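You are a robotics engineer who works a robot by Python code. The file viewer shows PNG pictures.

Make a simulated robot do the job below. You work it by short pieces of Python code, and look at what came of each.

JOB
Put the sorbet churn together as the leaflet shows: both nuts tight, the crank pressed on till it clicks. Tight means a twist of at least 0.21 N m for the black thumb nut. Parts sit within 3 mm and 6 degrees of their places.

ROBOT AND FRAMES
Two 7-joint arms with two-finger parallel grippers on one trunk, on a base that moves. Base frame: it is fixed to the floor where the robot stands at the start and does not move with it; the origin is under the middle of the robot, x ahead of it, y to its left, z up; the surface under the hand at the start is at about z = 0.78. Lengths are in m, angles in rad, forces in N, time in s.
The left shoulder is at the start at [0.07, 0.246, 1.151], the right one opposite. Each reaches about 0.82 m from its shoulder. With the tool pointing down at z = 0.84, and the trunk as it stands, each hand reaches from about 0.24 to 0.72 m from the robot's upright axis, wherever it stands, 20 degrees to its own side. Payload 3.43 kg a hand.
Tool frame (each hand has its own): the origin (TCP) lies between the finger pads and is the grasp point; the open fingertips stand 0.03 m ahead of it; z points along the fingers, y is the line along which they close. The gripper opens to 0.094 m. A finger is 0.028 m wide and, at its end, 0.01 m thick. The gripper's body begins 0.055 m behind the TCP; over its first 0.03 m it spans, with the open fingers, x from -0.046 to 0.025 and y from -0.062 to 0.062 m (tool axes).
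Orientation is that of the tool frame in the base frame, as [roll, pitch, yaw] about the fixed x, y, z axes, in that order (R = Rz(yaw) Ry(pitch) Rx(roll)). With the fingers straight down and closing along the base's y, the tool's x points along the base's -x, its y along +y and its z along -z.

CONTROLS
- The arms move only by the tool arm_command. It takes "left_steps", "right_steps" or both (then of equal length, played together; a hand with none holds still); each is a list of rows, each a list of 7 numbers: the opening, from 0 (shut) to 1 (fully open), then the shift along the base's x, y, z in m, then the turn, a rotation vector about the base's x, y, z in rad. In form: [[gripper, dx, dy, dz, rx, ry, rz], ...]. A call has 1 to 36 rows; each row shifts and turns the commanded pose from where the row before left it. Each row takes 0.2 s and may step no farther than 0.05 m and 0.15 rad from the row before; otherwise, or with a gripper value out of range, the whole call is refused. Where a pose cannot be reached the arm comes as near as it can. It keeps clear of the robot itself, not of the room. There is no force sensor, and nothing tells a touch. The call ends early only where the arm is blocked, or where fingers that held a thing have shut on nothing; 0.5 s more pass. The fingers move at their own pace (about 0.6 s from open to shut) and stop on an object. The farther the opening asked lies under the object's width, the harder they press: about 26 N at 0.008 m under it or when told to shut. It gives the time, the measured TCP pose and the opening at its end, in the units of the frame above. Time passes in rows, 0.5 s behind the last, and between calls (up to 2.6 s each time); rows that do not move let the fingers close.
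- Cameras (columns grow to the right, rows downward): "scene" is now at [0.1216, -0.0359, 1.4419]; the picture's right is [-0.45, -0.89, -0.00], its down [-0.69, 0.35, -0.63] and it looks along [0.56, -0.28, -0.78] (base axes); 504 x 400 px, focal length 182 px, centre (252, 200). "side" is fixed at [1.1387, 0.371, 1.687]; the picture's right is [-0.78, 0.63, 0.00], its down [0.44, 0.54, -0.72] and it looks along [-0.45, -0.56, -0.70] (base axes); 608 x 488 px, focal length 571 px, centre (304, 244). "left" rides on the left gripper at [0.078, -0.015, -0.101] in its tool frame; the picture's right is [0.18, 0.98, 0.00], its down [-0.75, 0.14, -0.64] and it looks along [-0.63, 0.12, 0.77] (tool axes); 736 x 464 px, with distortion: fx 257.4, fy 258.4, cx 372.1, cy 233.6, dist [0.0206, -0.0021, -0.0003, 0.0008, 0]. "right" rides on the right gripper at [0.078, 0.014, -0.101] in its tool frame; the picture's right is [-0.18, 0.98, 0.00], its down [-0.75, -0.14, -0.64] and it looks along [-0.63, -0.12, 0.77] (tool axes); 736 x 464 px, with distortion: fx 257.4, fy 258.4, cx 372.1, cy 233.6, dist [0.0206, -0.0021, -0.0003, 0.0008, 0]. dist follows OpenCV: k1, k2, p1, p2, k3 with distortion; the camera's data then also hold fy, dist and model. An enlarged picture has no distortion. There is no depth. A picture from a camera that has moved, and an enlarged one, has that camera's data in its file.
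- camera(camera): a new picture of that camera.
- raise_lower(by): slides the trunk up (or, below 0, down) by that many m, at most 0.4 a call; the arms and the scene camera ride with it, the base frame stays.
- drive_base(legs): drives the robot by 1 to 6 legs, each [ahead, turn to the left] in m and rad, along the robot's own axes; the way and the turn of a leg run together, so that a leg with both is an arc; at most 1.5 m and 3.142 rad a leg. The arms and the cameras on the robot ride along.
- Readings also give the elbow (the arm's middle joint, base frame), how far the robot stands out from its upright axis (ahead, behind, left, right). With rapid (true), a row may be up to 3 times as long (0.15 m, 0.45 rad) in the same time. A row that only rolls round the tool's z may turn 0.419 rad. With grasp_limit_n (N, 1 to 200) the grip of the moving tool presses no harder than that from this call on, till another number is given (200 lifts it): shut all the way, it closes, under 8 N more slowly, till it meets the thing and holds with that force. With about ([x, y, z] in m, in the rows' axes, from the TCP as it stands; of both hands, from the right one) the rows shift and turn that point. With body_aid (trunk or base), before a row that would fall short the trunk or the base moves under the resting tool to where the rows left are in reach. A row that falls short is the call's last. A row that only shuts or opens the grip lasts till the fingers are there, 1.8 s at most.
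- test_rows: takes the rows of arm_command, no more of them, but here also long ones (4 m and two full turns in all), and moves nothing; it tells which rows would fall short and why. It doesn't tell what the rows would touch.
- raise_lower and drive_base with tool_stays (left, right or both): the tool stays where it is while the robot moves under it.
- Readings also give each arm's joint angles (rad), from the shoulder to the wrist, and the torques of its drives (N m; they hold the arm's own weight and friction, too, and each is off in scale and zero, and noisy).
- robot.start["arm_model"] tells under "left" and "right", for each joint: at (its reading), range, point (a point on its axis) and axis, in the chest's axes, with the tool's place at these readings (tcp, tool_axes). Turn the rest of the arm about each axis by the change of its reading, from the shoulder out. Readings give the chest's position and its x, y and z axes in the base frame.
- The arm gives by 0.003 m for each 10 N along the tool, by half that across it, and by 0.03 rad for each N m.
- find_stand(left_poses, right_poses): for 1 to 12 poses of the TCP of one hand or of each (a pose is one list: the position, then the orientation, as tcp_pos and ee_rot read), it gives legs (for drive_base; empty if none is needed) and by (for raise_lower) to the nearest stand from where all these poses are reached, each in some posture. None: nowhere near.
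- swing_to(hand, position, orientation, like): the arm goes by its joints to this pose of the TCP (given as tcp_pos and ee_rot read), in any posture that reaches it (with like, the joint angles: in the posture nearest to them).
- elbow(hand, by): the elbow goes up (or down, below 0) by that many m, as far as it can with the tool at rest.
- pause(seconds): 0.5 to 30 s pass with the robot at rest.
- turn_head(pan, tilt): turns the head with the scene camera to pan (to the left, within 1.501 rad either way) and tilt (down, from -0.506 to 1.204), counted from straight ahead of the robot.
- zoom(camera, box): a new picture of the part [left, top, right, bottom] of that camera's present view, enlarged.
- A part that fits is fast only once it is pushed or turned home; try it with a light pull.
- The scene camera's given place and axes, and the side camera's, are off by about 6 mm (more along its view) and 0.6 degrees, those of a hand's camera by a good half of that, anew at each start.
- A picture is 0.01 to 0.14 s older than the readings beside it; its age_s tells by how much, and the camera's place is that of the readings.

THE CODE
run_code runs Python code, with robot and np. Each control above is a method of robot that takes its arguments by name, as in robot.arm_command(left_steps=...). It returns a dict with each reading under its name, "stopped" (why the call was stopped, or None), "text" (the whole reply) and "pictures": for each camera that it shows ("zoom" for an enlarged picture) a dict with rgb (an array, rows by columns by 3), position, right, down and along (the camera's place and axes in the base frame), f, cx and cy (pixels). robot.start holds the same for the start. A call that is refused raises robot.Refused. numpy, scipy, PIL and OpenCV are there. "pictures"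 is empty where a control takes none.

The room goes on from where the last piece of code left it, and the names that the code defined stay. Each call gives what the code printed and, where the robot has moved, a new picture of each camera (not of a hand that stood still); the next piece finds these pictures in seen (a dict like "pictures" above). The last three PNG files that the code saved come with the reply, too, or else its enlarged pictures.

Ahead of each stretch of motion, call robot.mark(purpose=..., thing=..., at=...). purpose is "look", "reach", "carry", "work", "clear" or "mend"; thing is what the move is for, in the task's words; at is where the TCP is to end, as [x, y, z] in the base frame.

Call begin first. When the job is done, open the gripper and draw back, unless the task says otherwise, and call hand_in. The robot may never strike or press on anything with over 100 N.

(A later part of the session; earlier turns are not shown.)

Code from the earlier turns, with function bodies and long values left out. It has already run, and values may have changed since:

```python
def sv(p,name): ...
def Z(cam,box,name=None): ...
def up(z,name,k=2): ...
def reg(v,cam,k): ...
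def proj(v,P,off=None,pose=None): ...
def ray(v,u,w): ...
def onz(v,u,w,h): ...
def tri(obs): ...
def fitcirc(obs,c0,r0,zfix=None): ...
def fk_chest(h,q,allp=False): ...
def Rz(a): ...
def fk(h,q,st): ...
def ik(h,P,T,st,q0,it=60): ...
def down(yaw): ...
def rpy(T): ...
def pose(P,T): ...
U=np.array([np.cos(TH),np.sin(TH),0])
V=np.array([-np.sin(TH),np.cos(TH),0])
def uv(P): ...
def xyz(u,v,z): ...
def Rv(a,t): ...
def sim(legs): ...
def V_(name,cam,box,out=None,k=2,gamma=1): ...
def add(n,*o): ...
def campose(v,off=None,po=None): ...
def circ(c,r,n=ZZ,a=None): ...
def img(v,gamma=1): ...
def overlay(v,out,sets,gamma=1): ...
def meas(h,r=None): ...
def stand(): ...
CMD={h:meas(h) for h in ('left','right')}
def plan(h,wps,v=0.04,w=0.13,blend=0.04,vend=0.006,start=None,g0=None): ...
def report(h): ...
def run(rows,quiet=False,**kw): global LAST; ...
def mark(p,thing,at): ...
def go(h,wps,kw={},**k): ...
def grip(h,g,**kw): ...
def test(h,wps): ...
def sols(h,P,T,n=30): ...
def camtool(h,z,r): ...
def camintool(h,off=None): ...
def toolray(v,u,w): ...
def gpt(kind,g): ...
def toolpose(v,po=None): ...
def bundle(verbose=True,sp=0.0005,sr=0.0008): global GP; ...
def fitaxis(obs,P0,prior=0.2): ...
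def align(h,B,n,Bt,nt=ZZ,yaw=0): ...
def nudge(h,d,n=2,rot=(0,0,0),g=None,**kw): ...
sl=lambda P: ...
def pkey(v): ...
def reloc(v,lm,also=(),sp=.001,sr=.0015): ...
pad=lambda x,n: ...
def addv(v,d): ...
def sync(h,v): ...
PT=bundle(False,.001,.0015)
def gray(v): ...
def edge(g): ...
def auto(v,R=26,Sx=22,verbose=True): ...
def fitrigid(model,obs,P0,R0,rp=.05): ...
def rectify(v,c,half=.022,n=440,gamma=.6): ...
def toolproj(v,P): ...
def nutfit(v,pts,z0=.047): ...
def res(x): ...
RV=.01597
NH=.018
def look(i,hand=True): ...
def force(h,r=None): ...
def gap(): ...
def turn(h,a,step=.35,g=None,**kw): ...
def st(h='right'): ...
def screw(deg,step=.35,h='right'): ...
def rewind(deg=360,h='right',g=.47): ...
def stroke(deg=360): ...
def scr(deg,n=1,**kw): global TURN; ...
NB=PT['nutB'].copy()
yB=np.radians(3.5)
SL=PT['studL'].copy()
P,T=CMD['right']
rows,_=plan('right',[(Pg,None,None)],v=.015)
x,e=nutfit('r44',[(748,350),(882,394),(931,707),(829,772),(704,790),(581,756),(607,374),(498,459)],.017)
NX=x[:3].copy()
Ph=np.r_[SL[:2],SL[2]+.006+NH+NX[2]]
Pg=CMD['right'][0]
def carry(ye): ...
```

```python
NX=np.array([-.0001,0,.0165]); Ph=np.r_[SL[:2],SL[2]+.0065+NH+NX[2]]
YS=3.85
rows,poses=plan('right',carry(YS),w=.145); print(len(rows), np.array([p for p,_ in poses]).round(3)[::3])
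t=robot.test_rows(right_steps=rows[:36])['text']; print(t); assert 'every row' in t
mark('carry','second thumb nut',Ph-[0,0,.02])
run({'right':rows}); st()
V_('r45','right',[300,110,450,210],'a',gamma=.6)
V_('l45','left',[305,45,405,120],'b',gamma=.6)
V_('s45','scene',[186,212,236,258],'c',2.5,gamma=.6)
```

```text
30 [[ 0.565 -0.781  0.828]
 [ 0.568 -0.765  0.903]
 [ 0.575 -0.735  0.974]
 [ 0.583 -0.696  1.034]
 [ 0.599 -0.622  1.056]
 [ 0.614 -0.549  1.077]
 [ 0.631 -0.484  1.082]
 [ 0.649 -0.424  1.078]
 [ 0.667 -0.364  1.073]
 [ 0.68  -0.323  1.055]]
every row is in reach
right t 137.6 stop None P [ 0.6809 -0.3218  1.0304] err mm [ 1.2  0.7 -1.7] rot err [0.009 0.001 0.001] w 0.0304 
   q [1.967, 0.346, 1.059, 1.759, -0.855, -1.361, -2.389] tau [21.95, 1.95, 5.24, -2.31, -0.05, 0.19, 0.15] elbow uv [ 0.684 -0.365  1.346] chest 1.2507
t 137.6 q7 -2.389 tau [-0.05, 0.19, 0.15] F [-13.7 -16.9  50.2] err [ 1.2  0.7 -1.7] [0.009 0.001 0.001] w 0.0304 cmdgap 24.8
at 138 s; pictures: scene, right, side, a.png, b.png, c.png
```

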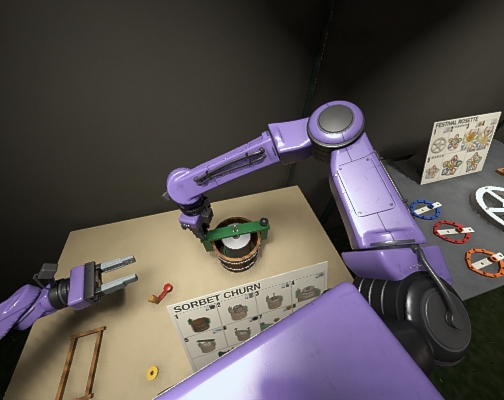

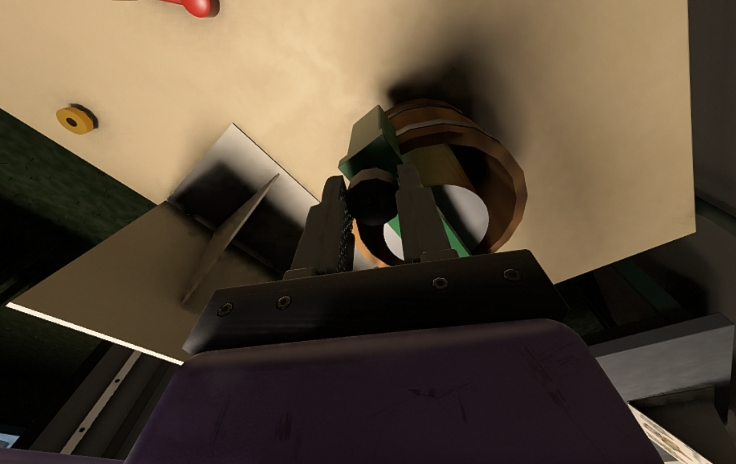

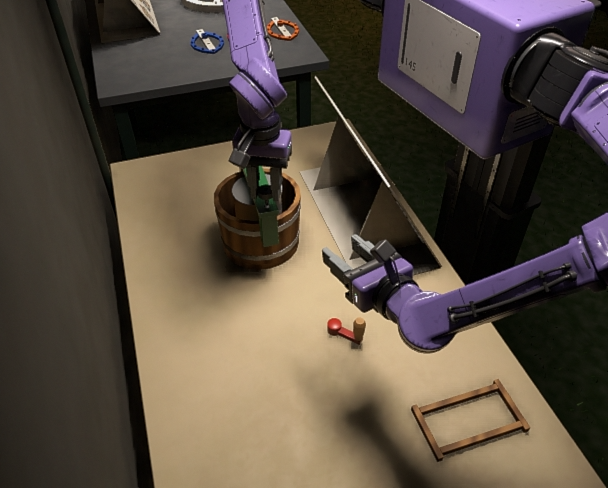

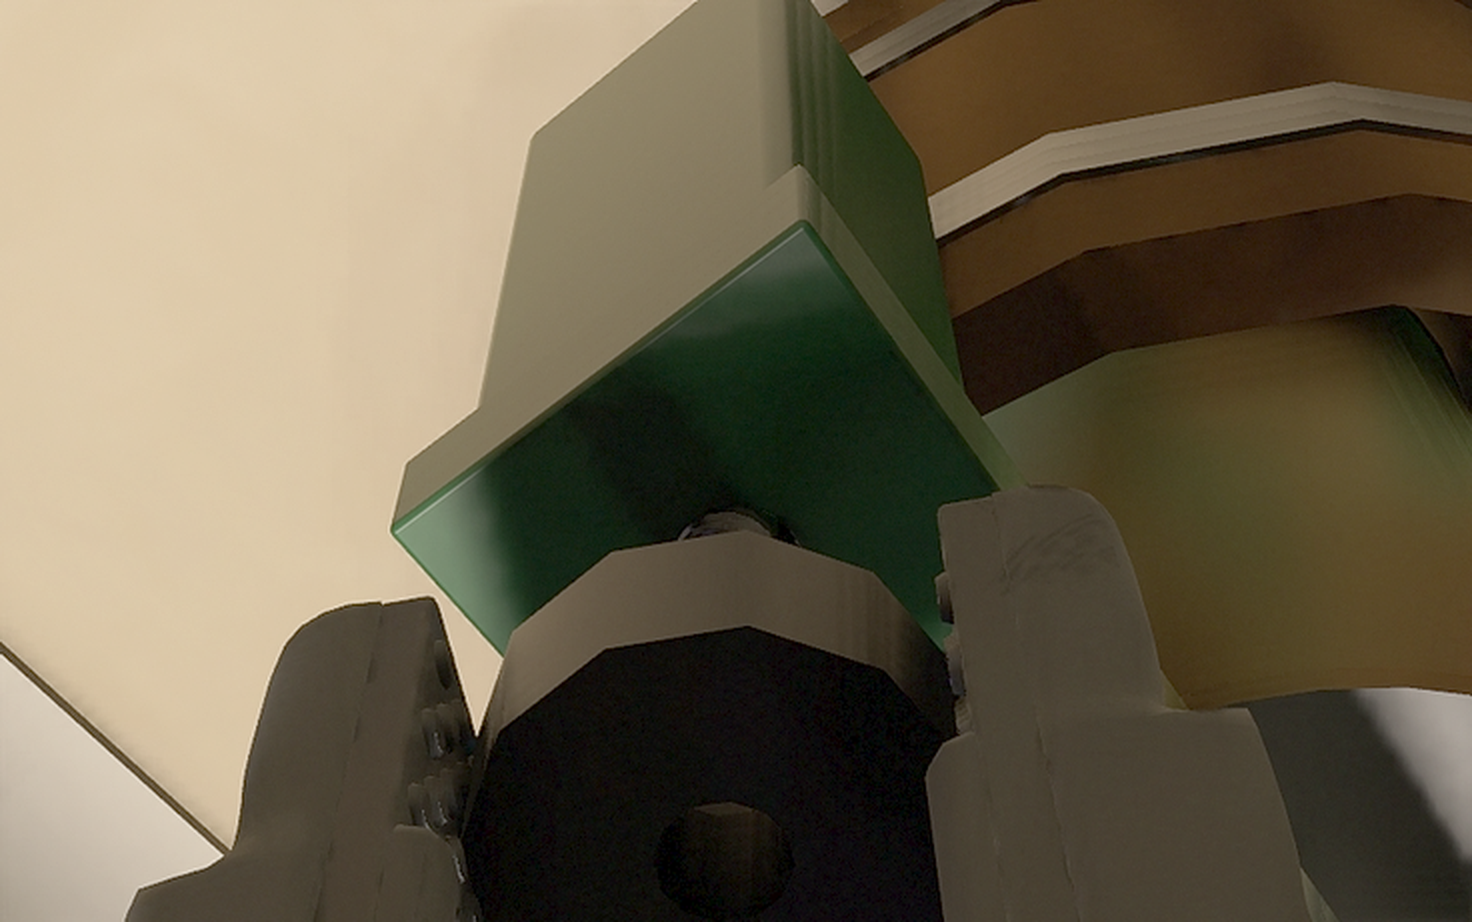

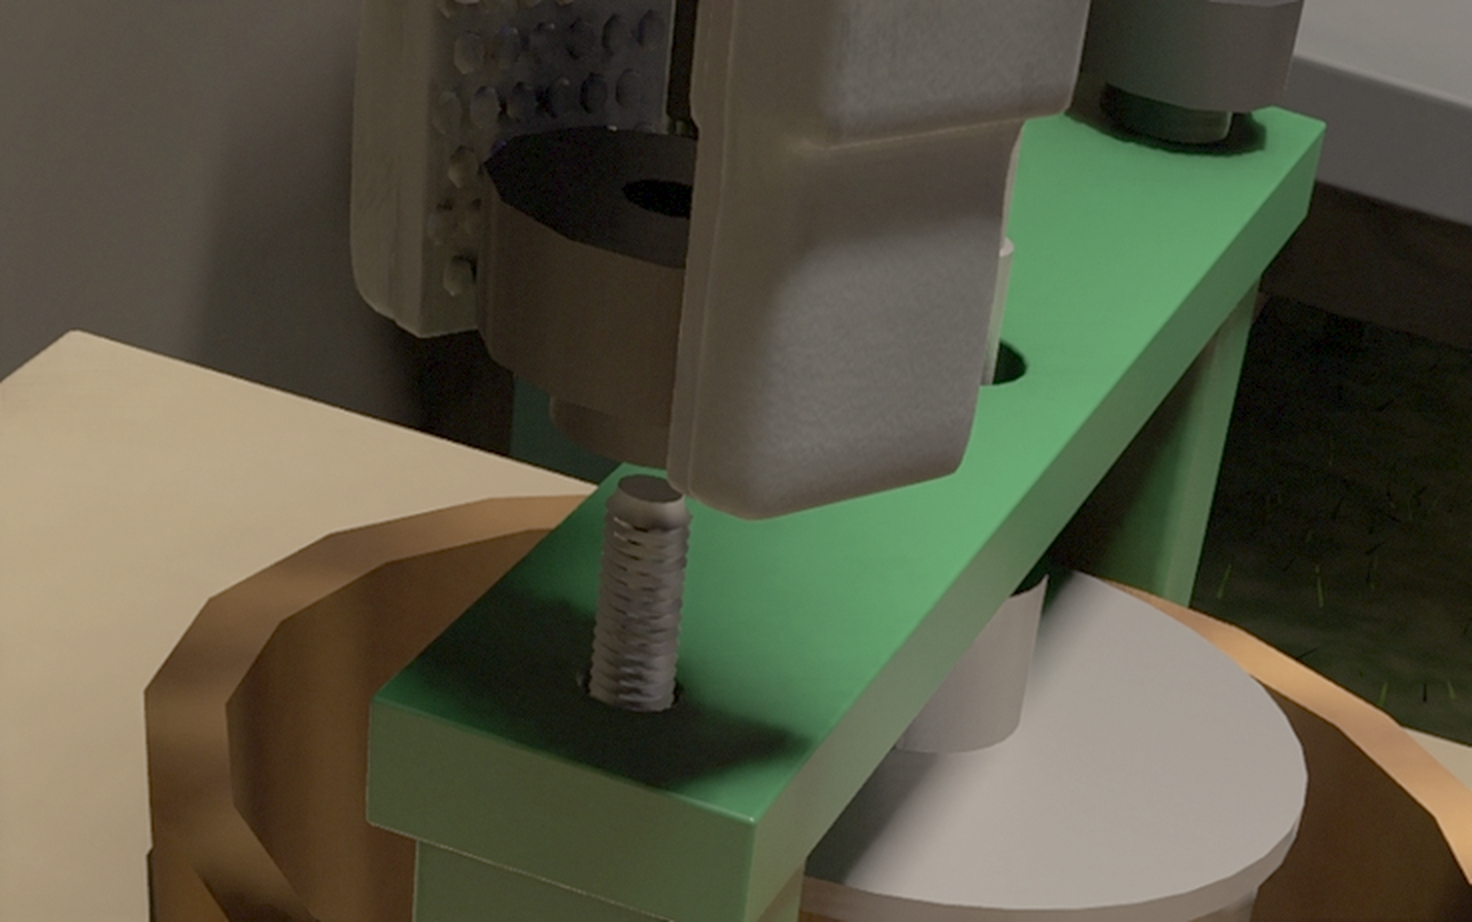

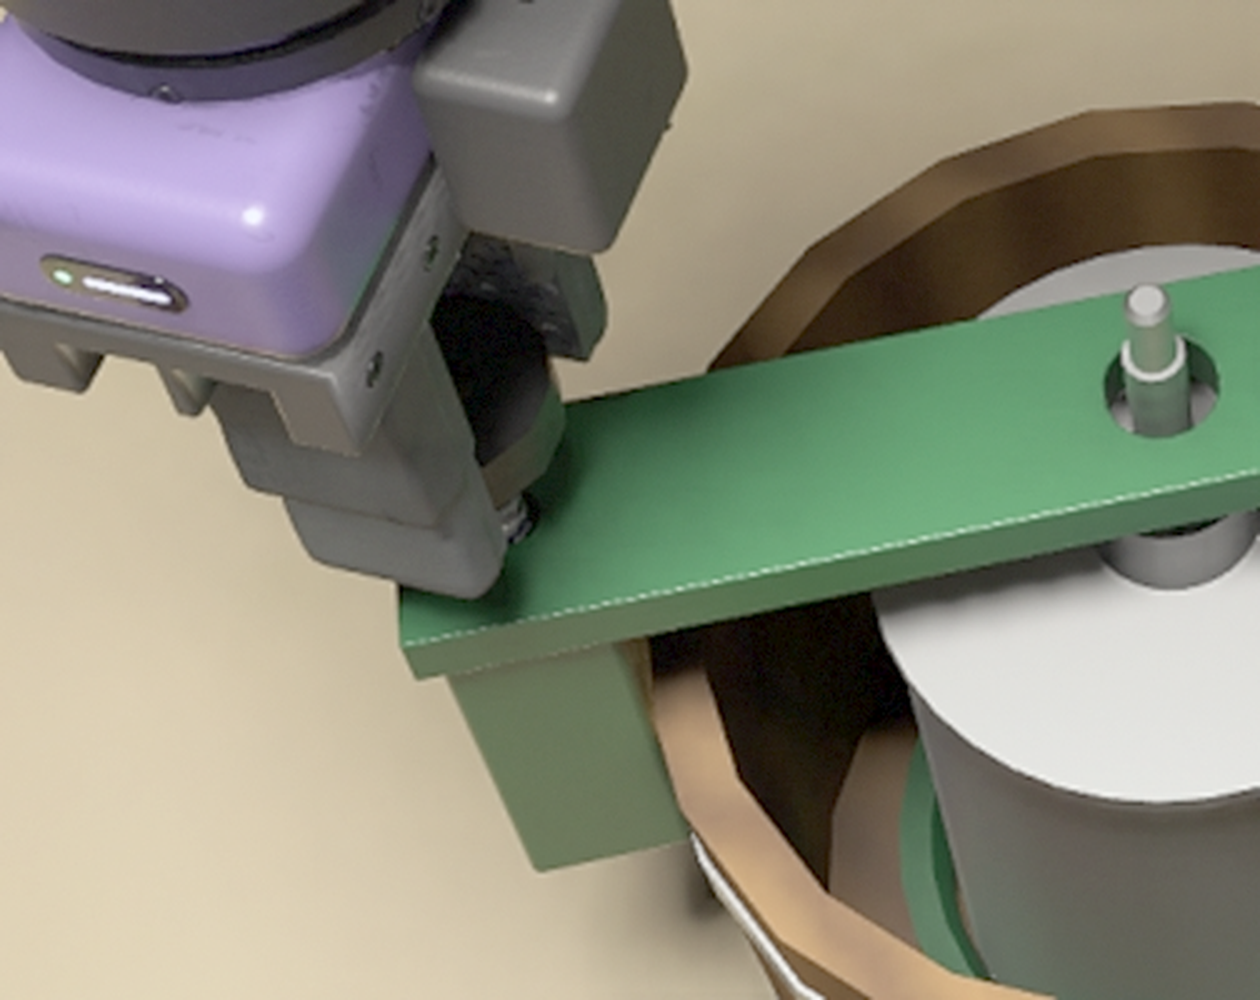

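```python
for v,ks in [('r45',['Bc2','Bc3']),('l45',['Bc2','Bc3','Bc4','studL']),('s45',['Bc3','sh','BM'])]:
    print(v,[(k,proj(v,PT[k]).round(0)) for k in ks])
reloc('l45',{'Bc2':(376,696),'Bc3':(752,821),'Bc4':(1325,124),'studL':(651,490)})
reloc('r45',{'Bc2':(803,221),'Bc3':(390,530)})
reloc('s45',{'Bc3':(402,644),'sh':(1147,301),'BM':(1161,387)})
P,T=sync('right','r45'); n=P+T@NX; print('nut top',n,(n-SL)*1000)
print('left proj nut top',proj('l45',n),'ideal',proj('l45',np.r_[SL[:2],n[2]]))
a=np.radians(15+30*np.arange(12))+.005; Vt=np.array([P+T@(NX+[RV*np.cos(t),RV*np.sin(t),0]) for t in a]); Vb=Vt+T@[0,0,.012]
```

```text
r45 [('Bc2', array([806., 228.])), ('Bc3', array([394., 537.]))]
l45 [('Bc2', array([367., 702.])), ('Bc3', array([747., 826.])), ('Bc4', array([1318.,  128.])), ('studL', array([644., 494.]))]
s45 [('Bc3', array([404., 649.])), ('sh', array([1147.,  302.])), ('BM', array([1162.,  388.]))]
reloc l45 [-0.0001  0.0005 -0.0009 -0.001  -0.001  -0.0013] [-1.1  0.7  1.6 -0.  -0.3  0.3 -0.2 -0.8]
reloc r45 [ 0.0002  0.0003  0.0003 -0.0002  0.0002 -0.0003] [-0.2 -0.2  0.3  0.2]
reloc s45 [ 0.      0.0001 -0.0001 -0.     -0.0002 -0.0021] [ 0.4  1.2 -0.6 -0.8  0.1 -0.5]
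sync right [ 0.3  0.  -1.7] [0.0085 0.0004 0.0008]
nut top [ 0.6799 -0.3224  1.0139] [ 0.2054  0.1033 22.7608]
left proj nut top [675.9615 207.802 ] ideal [678.2921 207.7412]
at 138 s; pictures: none, as the robot has not moved
```

```python
overlay('l45','a',[Vt,Vb,circ(n,.0043)[::4]],.4); overlay('s45','b',[Vt,Vb],.4)
```

```text
at 138 s; pictures: a.png, b.png
```

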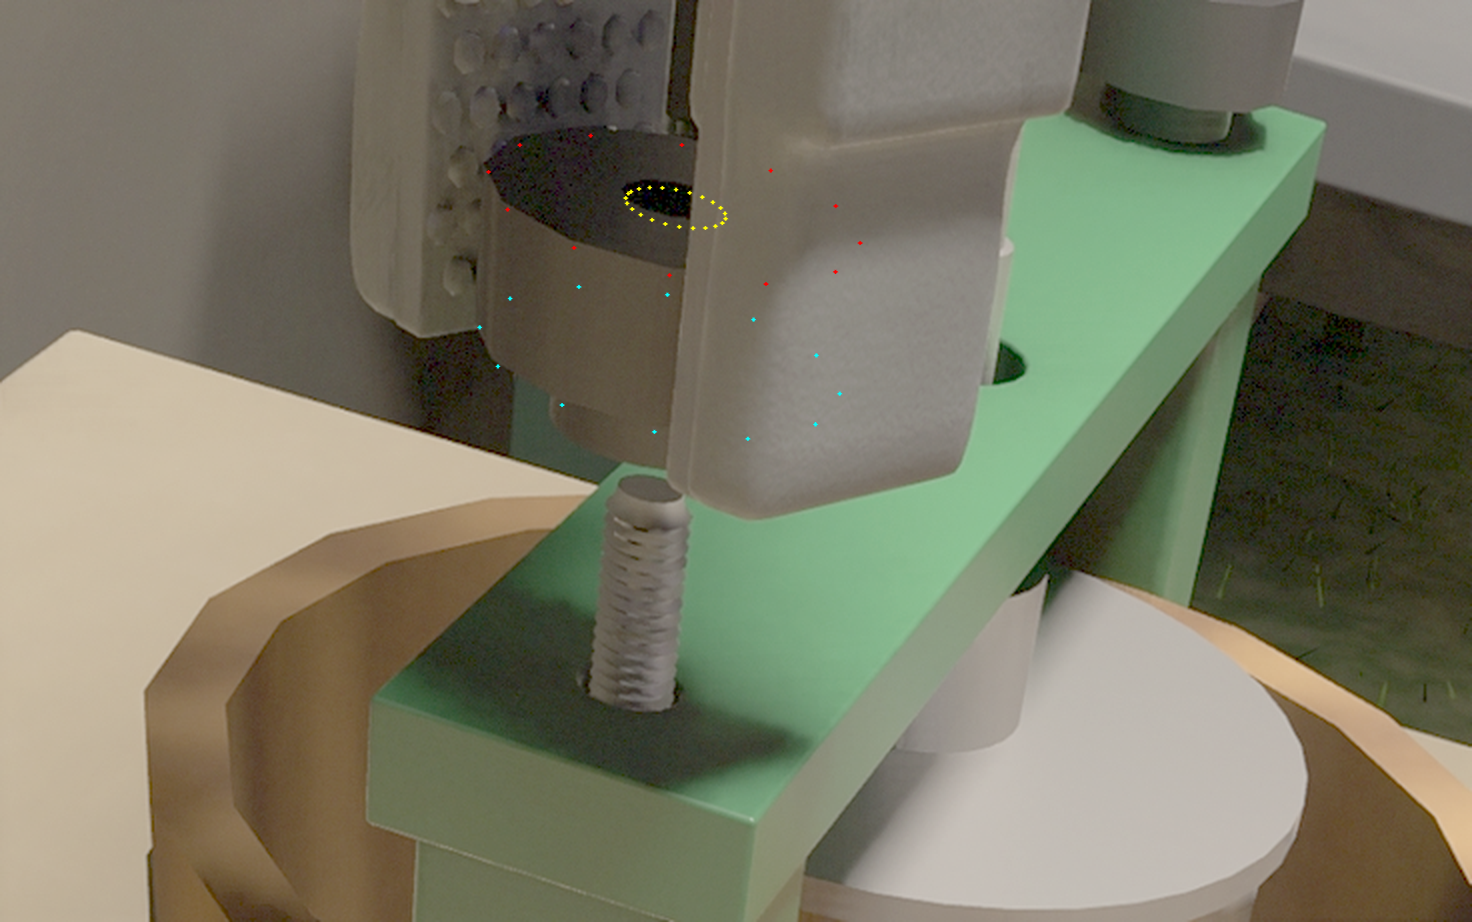

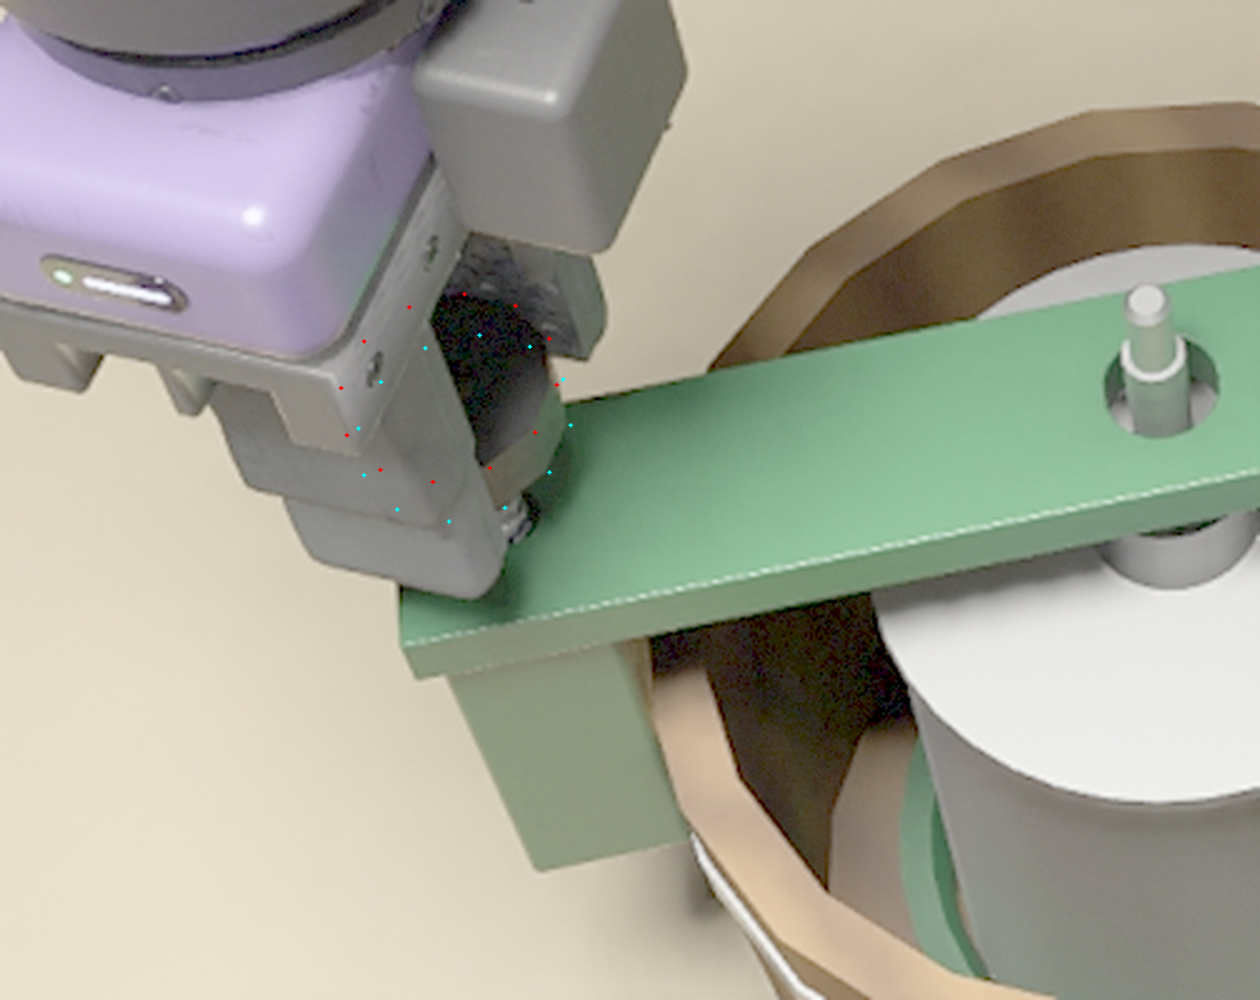

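```python
NX=np.array([-.0001,0,.0175])
P,T=CMD['right']; P1=P-.0005*U-.0003*V; P1[2]=P[2]-.009
go('right',[(np.r_[P1[:2],P[2]-.003],None,None),(P1,None,None)],v=.005,vend=.003,blend=.002); st()
def lookL(i):
    V_(f'l{i}','left',[305,50,405,125],'b',gamma=.6); V_(f's{i}','scene',[186,212,236,258],'c',2.5,gamma=.6)
    V_(f'r{i}','right',[300,140,450,240],'a',gamma=.6)
e=meas('right')[0][2]-CMD['right'][0][2]
if force('right')[2]>43 and e<.0008:
    go('right',[(np.r_[P1[:2],1.0123],None,None)],v=.005,vend=.002); st()
lookL(46)
```

```text
right t 138.8 stop None P [ 0.681  -0.3232  1.0212] err mm [ 1.8 -0.6 -1.9] rot err [0.008 0.003 0.001] w 0.0304 
   q [1.951, 0.34, 1.049, 1.754, -0.874, -1.344, -2.391] tau [21.99, 1.04, 5.43, -2.74, -0.09, 0.18, 0.11] elbow uv [ 0.684 -0.362  1.34 ] chest 1.2507
t 138.8 q7 -2.391 tau [-0.09, 0.18, 0.11] F [-10.8 -14.3  48.7] err [ 1.8 -0.6 -1.9] [0.008 0.003 0.001] w 0.0304 cmdgap 14.8
right t 139.8 stop None P [ 0.6794 -0.3226  1.0123] err mm [0.2 0.  0. ] rot err [ 0.006  0.001 -0.   ] w 0.0304 
   q [1.937, 0.335, 1.038, 1.752, -0.897, -1.325, -2.393] tau [20.96, 1.97, 5.11, -2.18, -0.19, 0.16, 0.09] elbow uv [ 0.686 -0.361  1.338] chest 1.2507
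t 139.8 q7 -2.393 tau [-0.19, 0.16, 0.09] F [-12.3 -16.2  48.7] err [0.2 0.  0. ] [ 0.006  0.001 -0.   ] w 0.0304 cmdgap 4.0
at 140 s; pictures: scene, right, side, b.png, c.png, a.png
```

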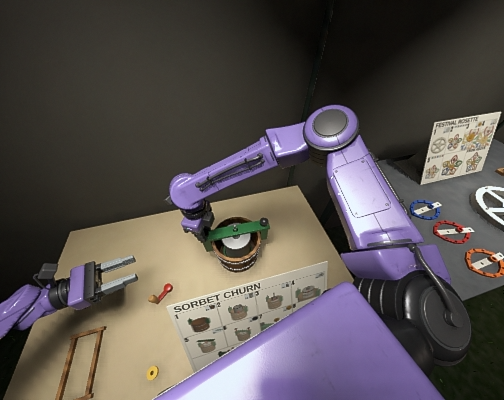

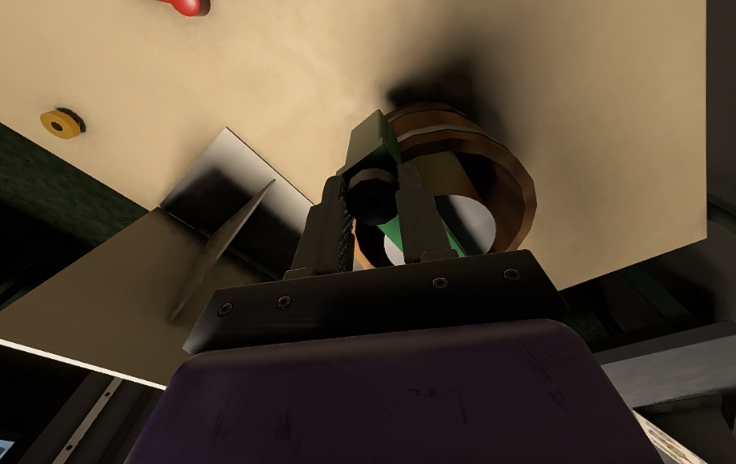

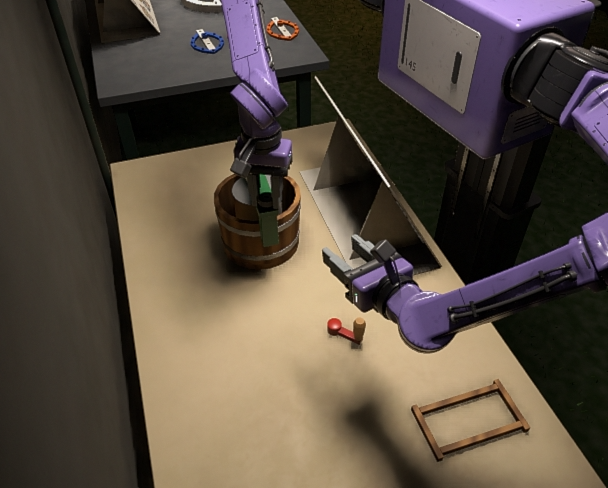

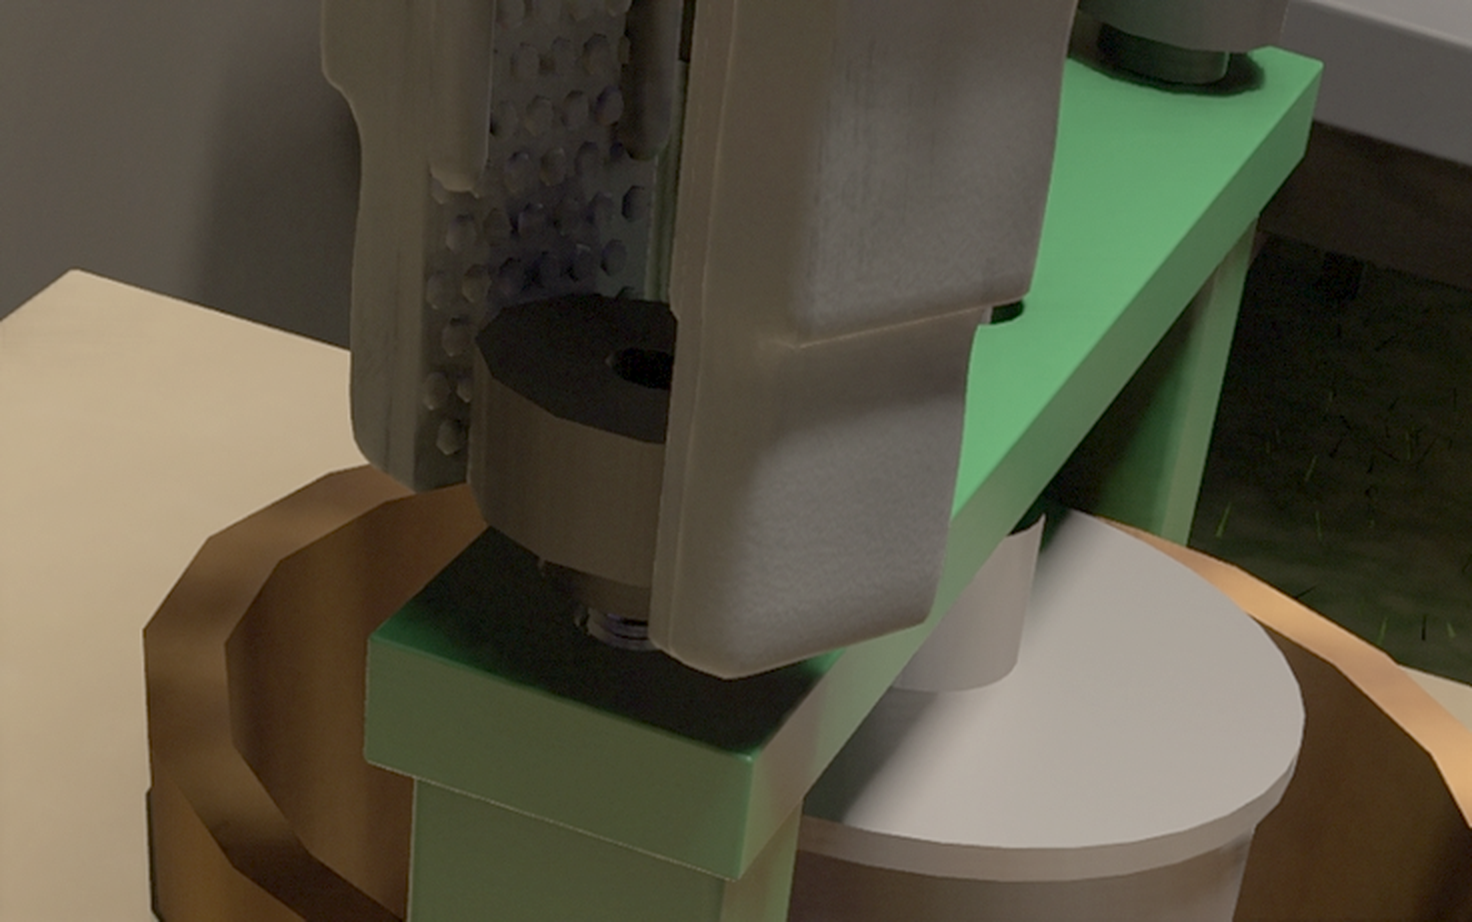

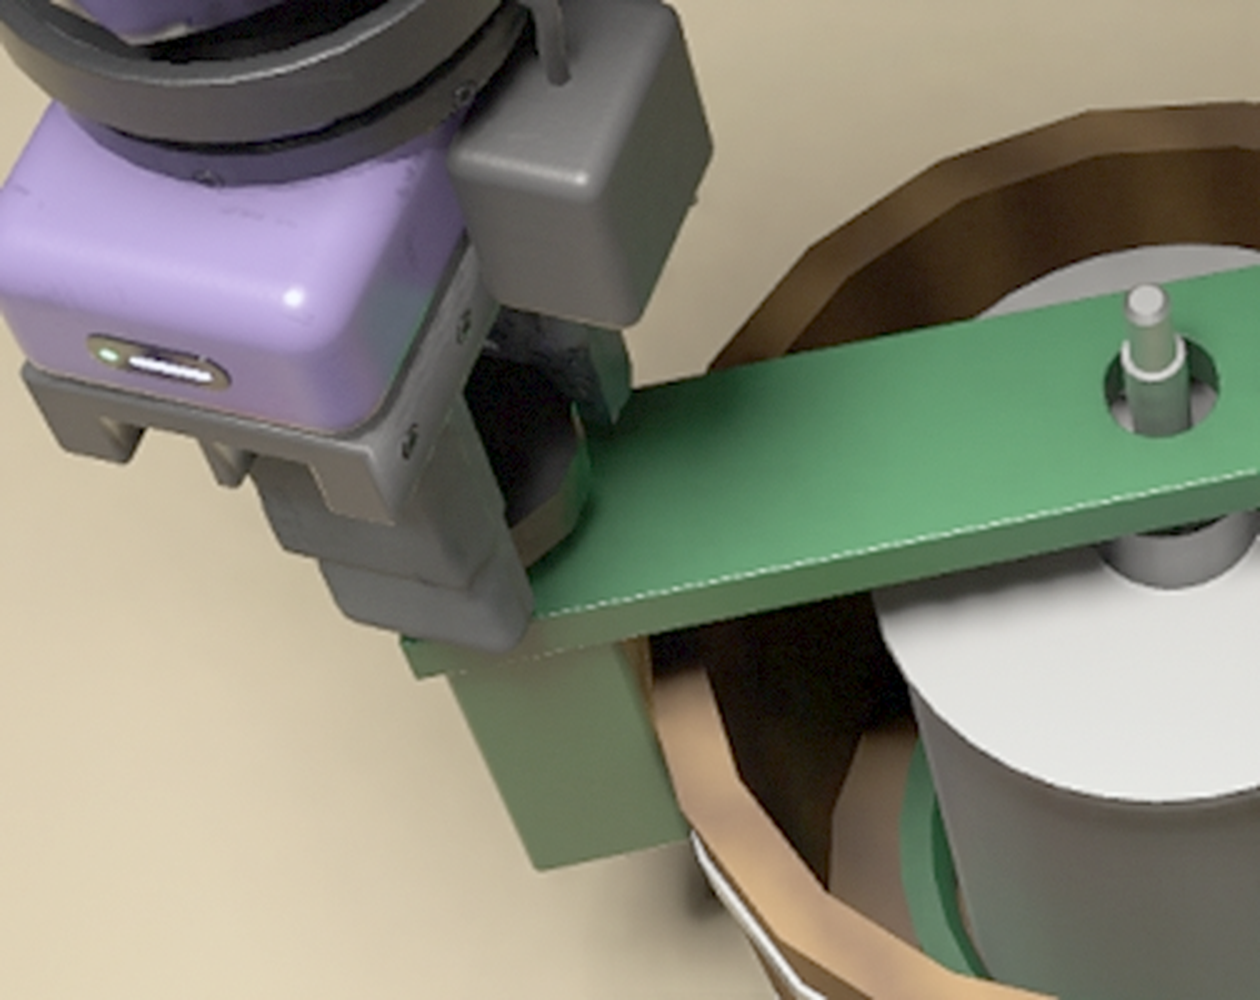

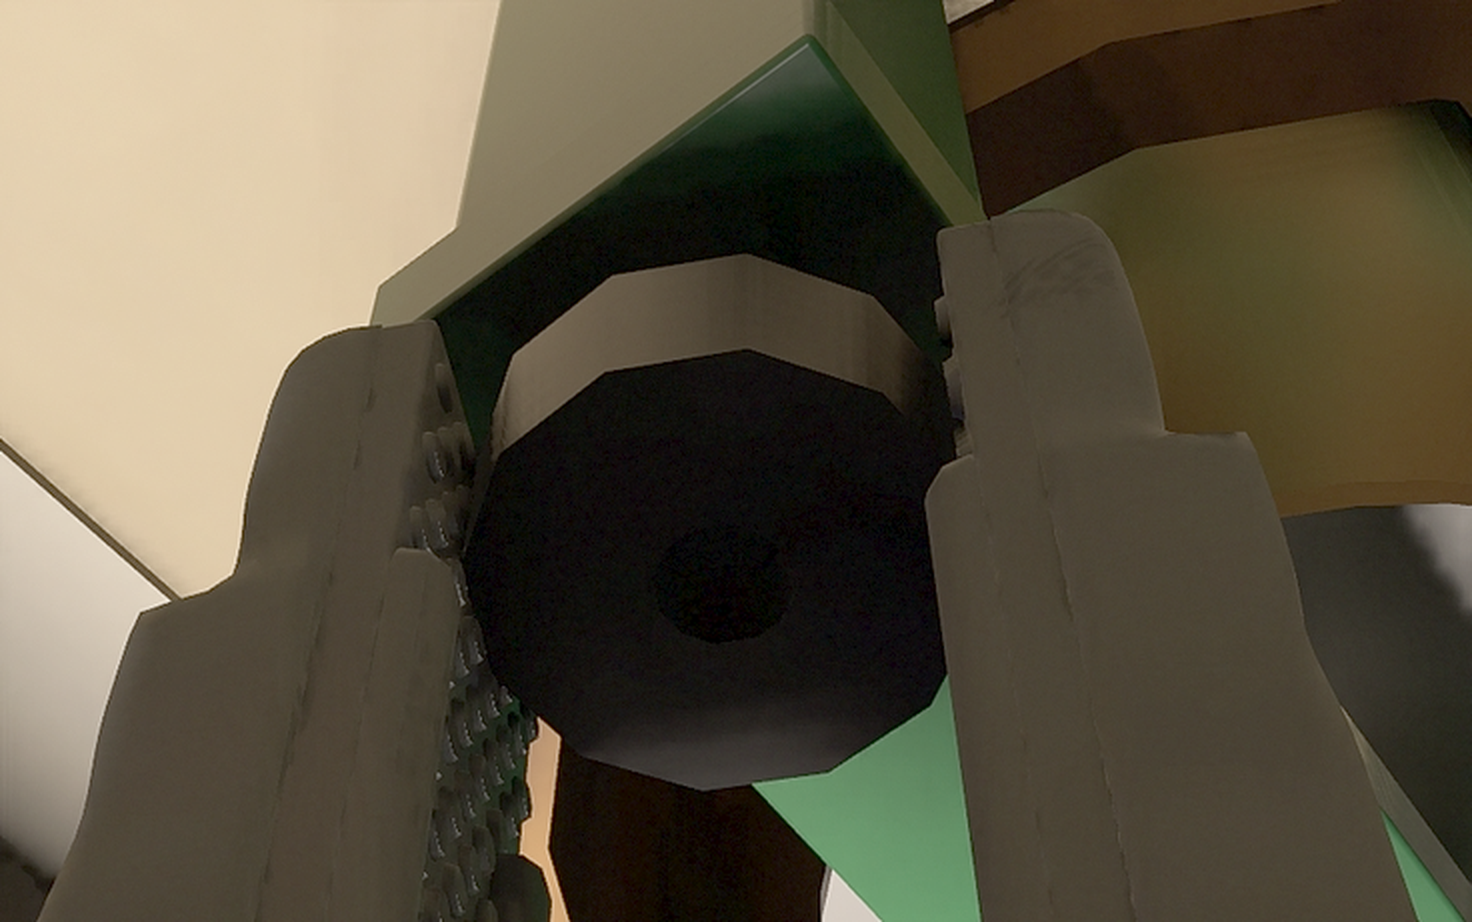

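```python
def gapL(v,u,w,cor):
    reloc(v,cor); zs=np.linspace(.985,1.0,301); pp=proj(v,np.c_[np.tile(SL[:2],(301,1)),zs]); i=np.argmin(np.linalg.norm(pp-[u,w],axis=1)); print('gap',round((zs[i]-NH-.9728)*1000,2),pp[i].round(1))
gapL('l46',657,369,{'Bc2':(371,637),'Bc3':(750,758),'Bc4':(1322,63)})
mark('work','second thumb nut',CMD['right'][0]-[0,0,.005])
t=robot.test_rows(right_steps=[[0,0,0,0,0,0,-.339]]*17)['text']; assert 'every row' in t,t
a=np.radians(330); 
run({'right':[[0,0,0,-.0006,0,0,0]]+[[0,0,0,-.00115/17,0,0,float(-a/17)]]*17},quiet=True); TURN=330; st()
lookL(47)
```

```text
reloc l46 [-0.0001  0.0004  0.0001 -0.0004 -0.0014 -0.0002] [-0.2 -1.1  0.5  1.1 -0.4  0. ]
gap 5.25 [652.4 368.7]
t 143.9 q7 2.517 tau [0.16, 0.32, 0.14] F [-15.6  -6.8  50.4] err [0.8 0.6 0.6] [-0.001  0.003  0.005] w 0.0304 cmdgap 2.3
at 144 s; pictures: scene, right, side, b.png, c.png, a.png
```

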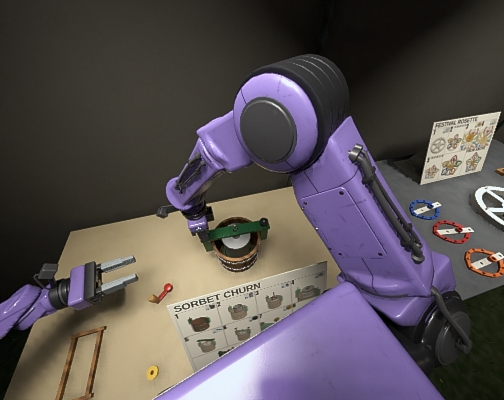

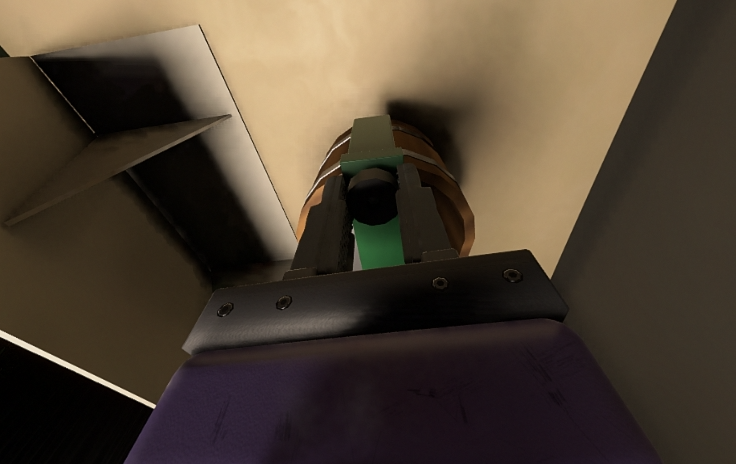

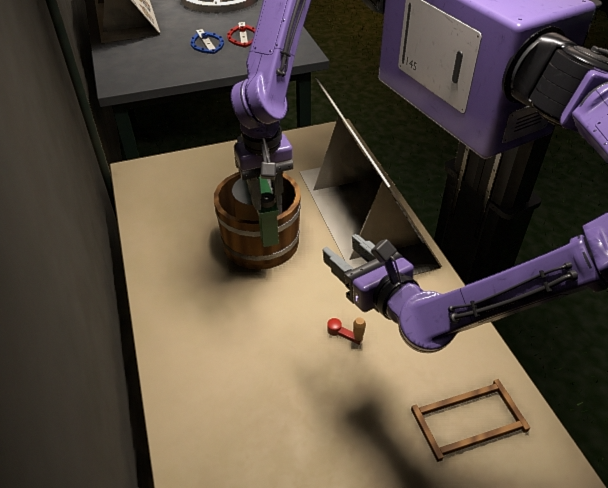

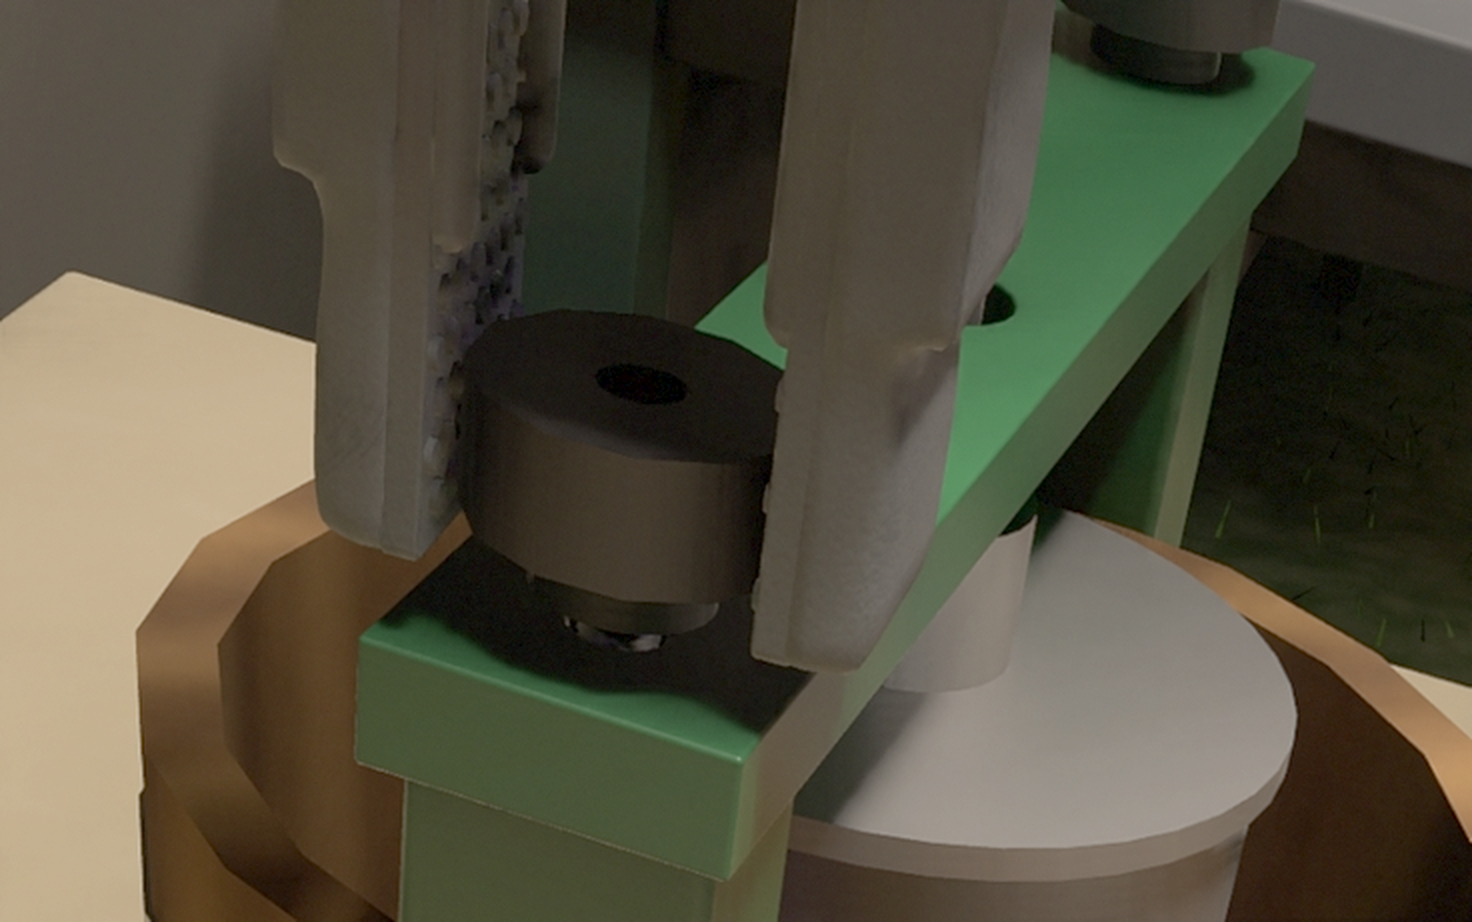

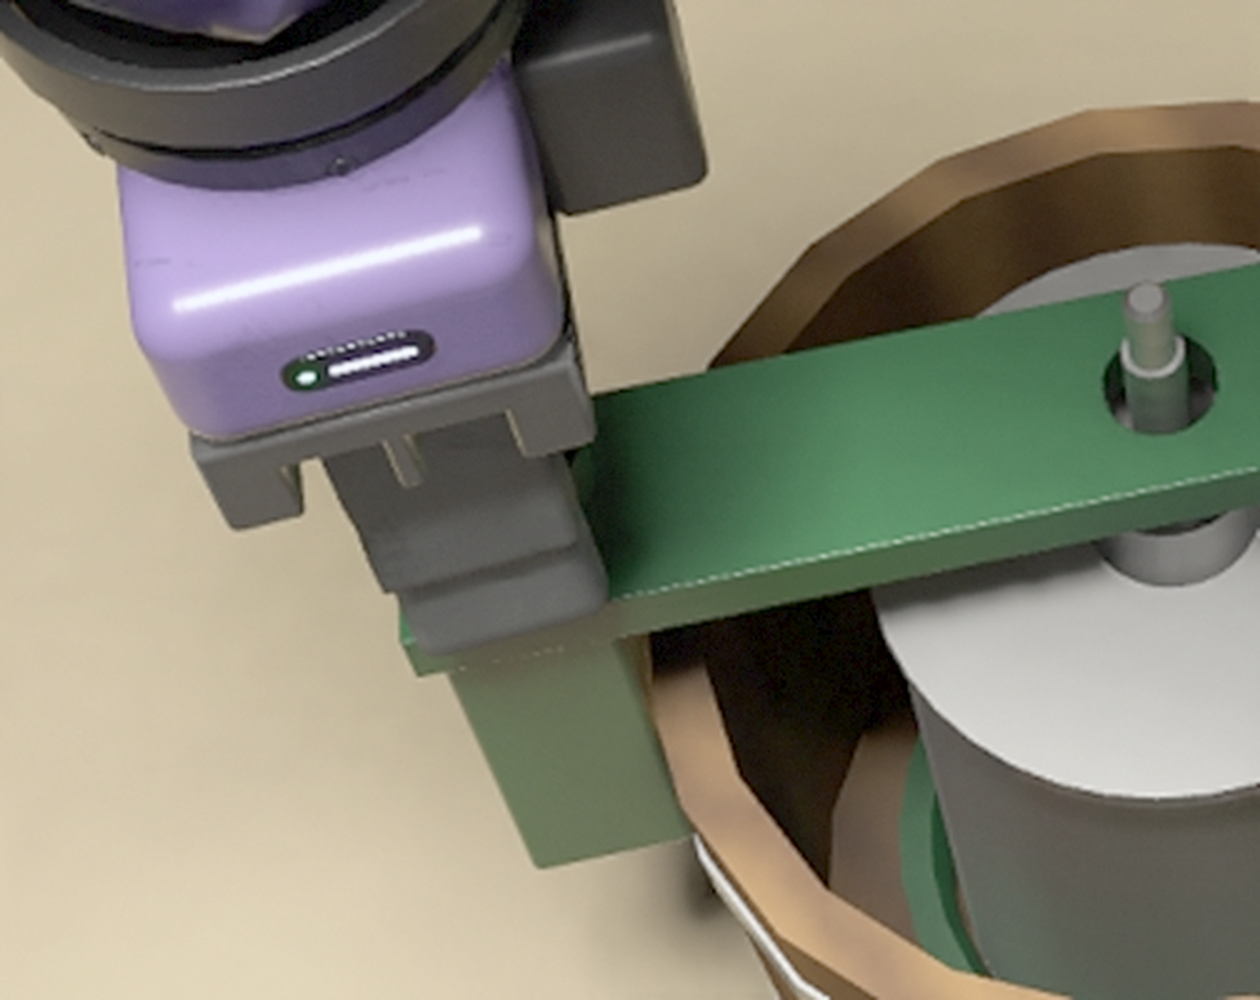

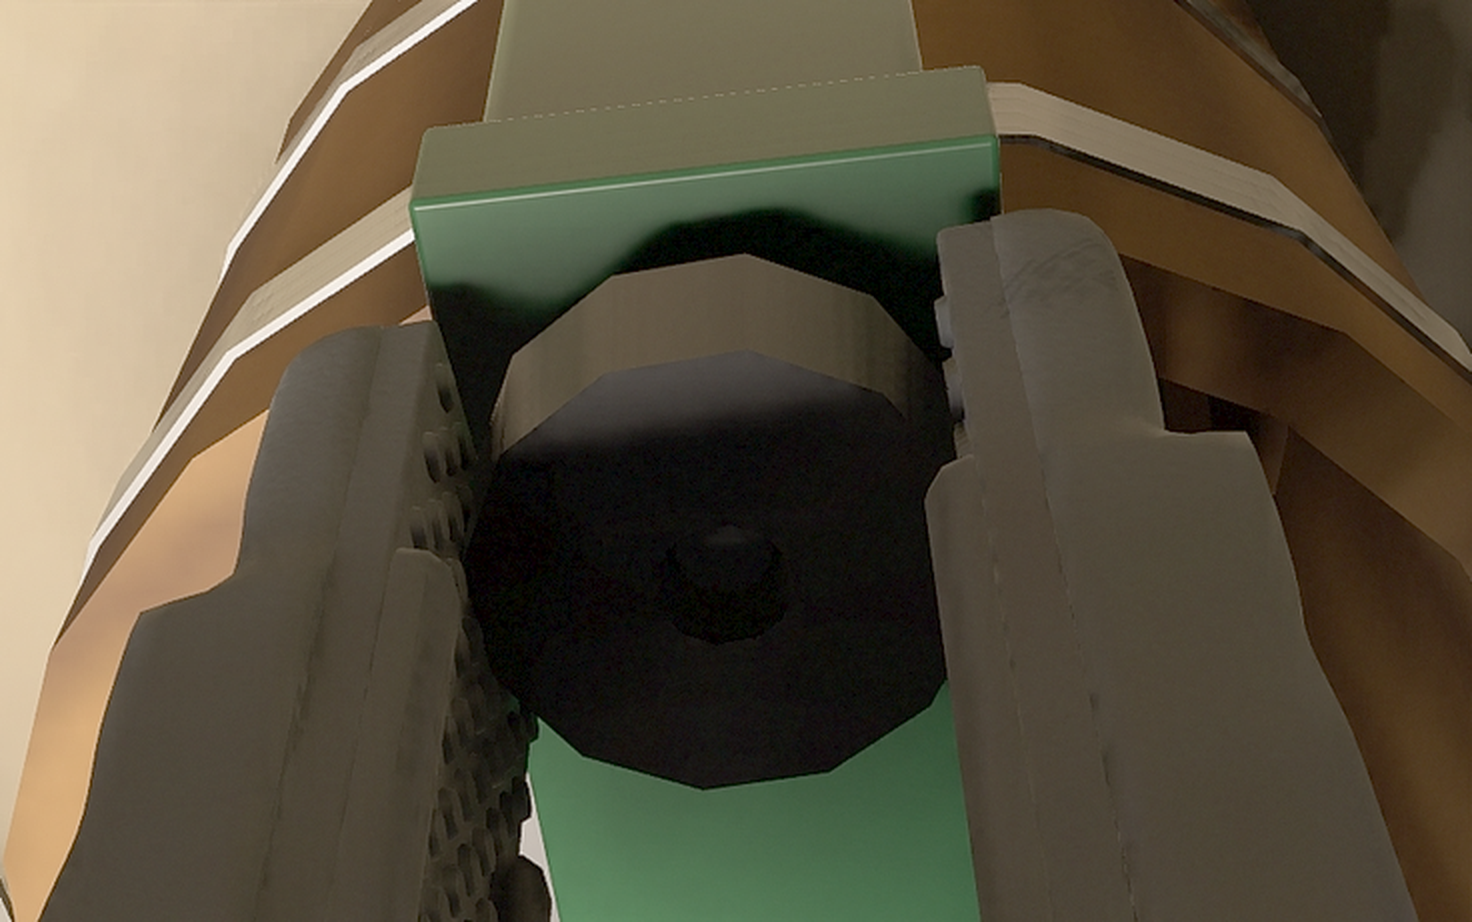

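```python
gapL('l47',641,384,{'Bc2':(361,638),'Bc3':(742,760),'Bc4':(1314,64)})
def rewind2(deg,dz=0,g=.47):
    a=np.radians(deg); n=int(np.ceil(a/.41))
    return run({'right':[[g,0,0,dz,0,0,0]]+([[g,0,0,0,0,0,0]] if dz else [])+[[g,0,0,0,0,0,float(a/n)]]*n},quiet=True)
rewind2(330); stroke(330); TURN+=330
V_('l48','left',[305,50,405,125],'c',gamma=.6)
rewind2(330); stroke(330); TURN+=330
V_('l49','left',[305,50,405,125],'b',gamma=.6);V_('r49','right',[300,140,450,240],'a',gamma=.6)
```

```text
reloc l47 [-0.0002  0.0007  0.0005 -0.0002 -0.0005 -0.0004] [ 0.3 -0.2 -0.2  0.3 -0.2 -0.1]
gap 4.05 [641.2 384.1]
t 152.3 q7 2.525 tau [-0.05, -0.09, 0.16] F [-17.   -8.2  56.2] err [ 1.  -0.8 -1.1] [ 0.004 -0.002 -0.   ] w 0.0301 cmdgap 1.1
t 160.9 q7 2.543 tau [-0.2, -0.19, 0.14] F [-16.9  -9.6  54. ] err [ 0.6  1.  -1.9] [0.006 0.001 0.003] w 0.0302 cmdgap -0.0
at 161 s; pictures: scene, right, side, c.png, b.png, a.png
```

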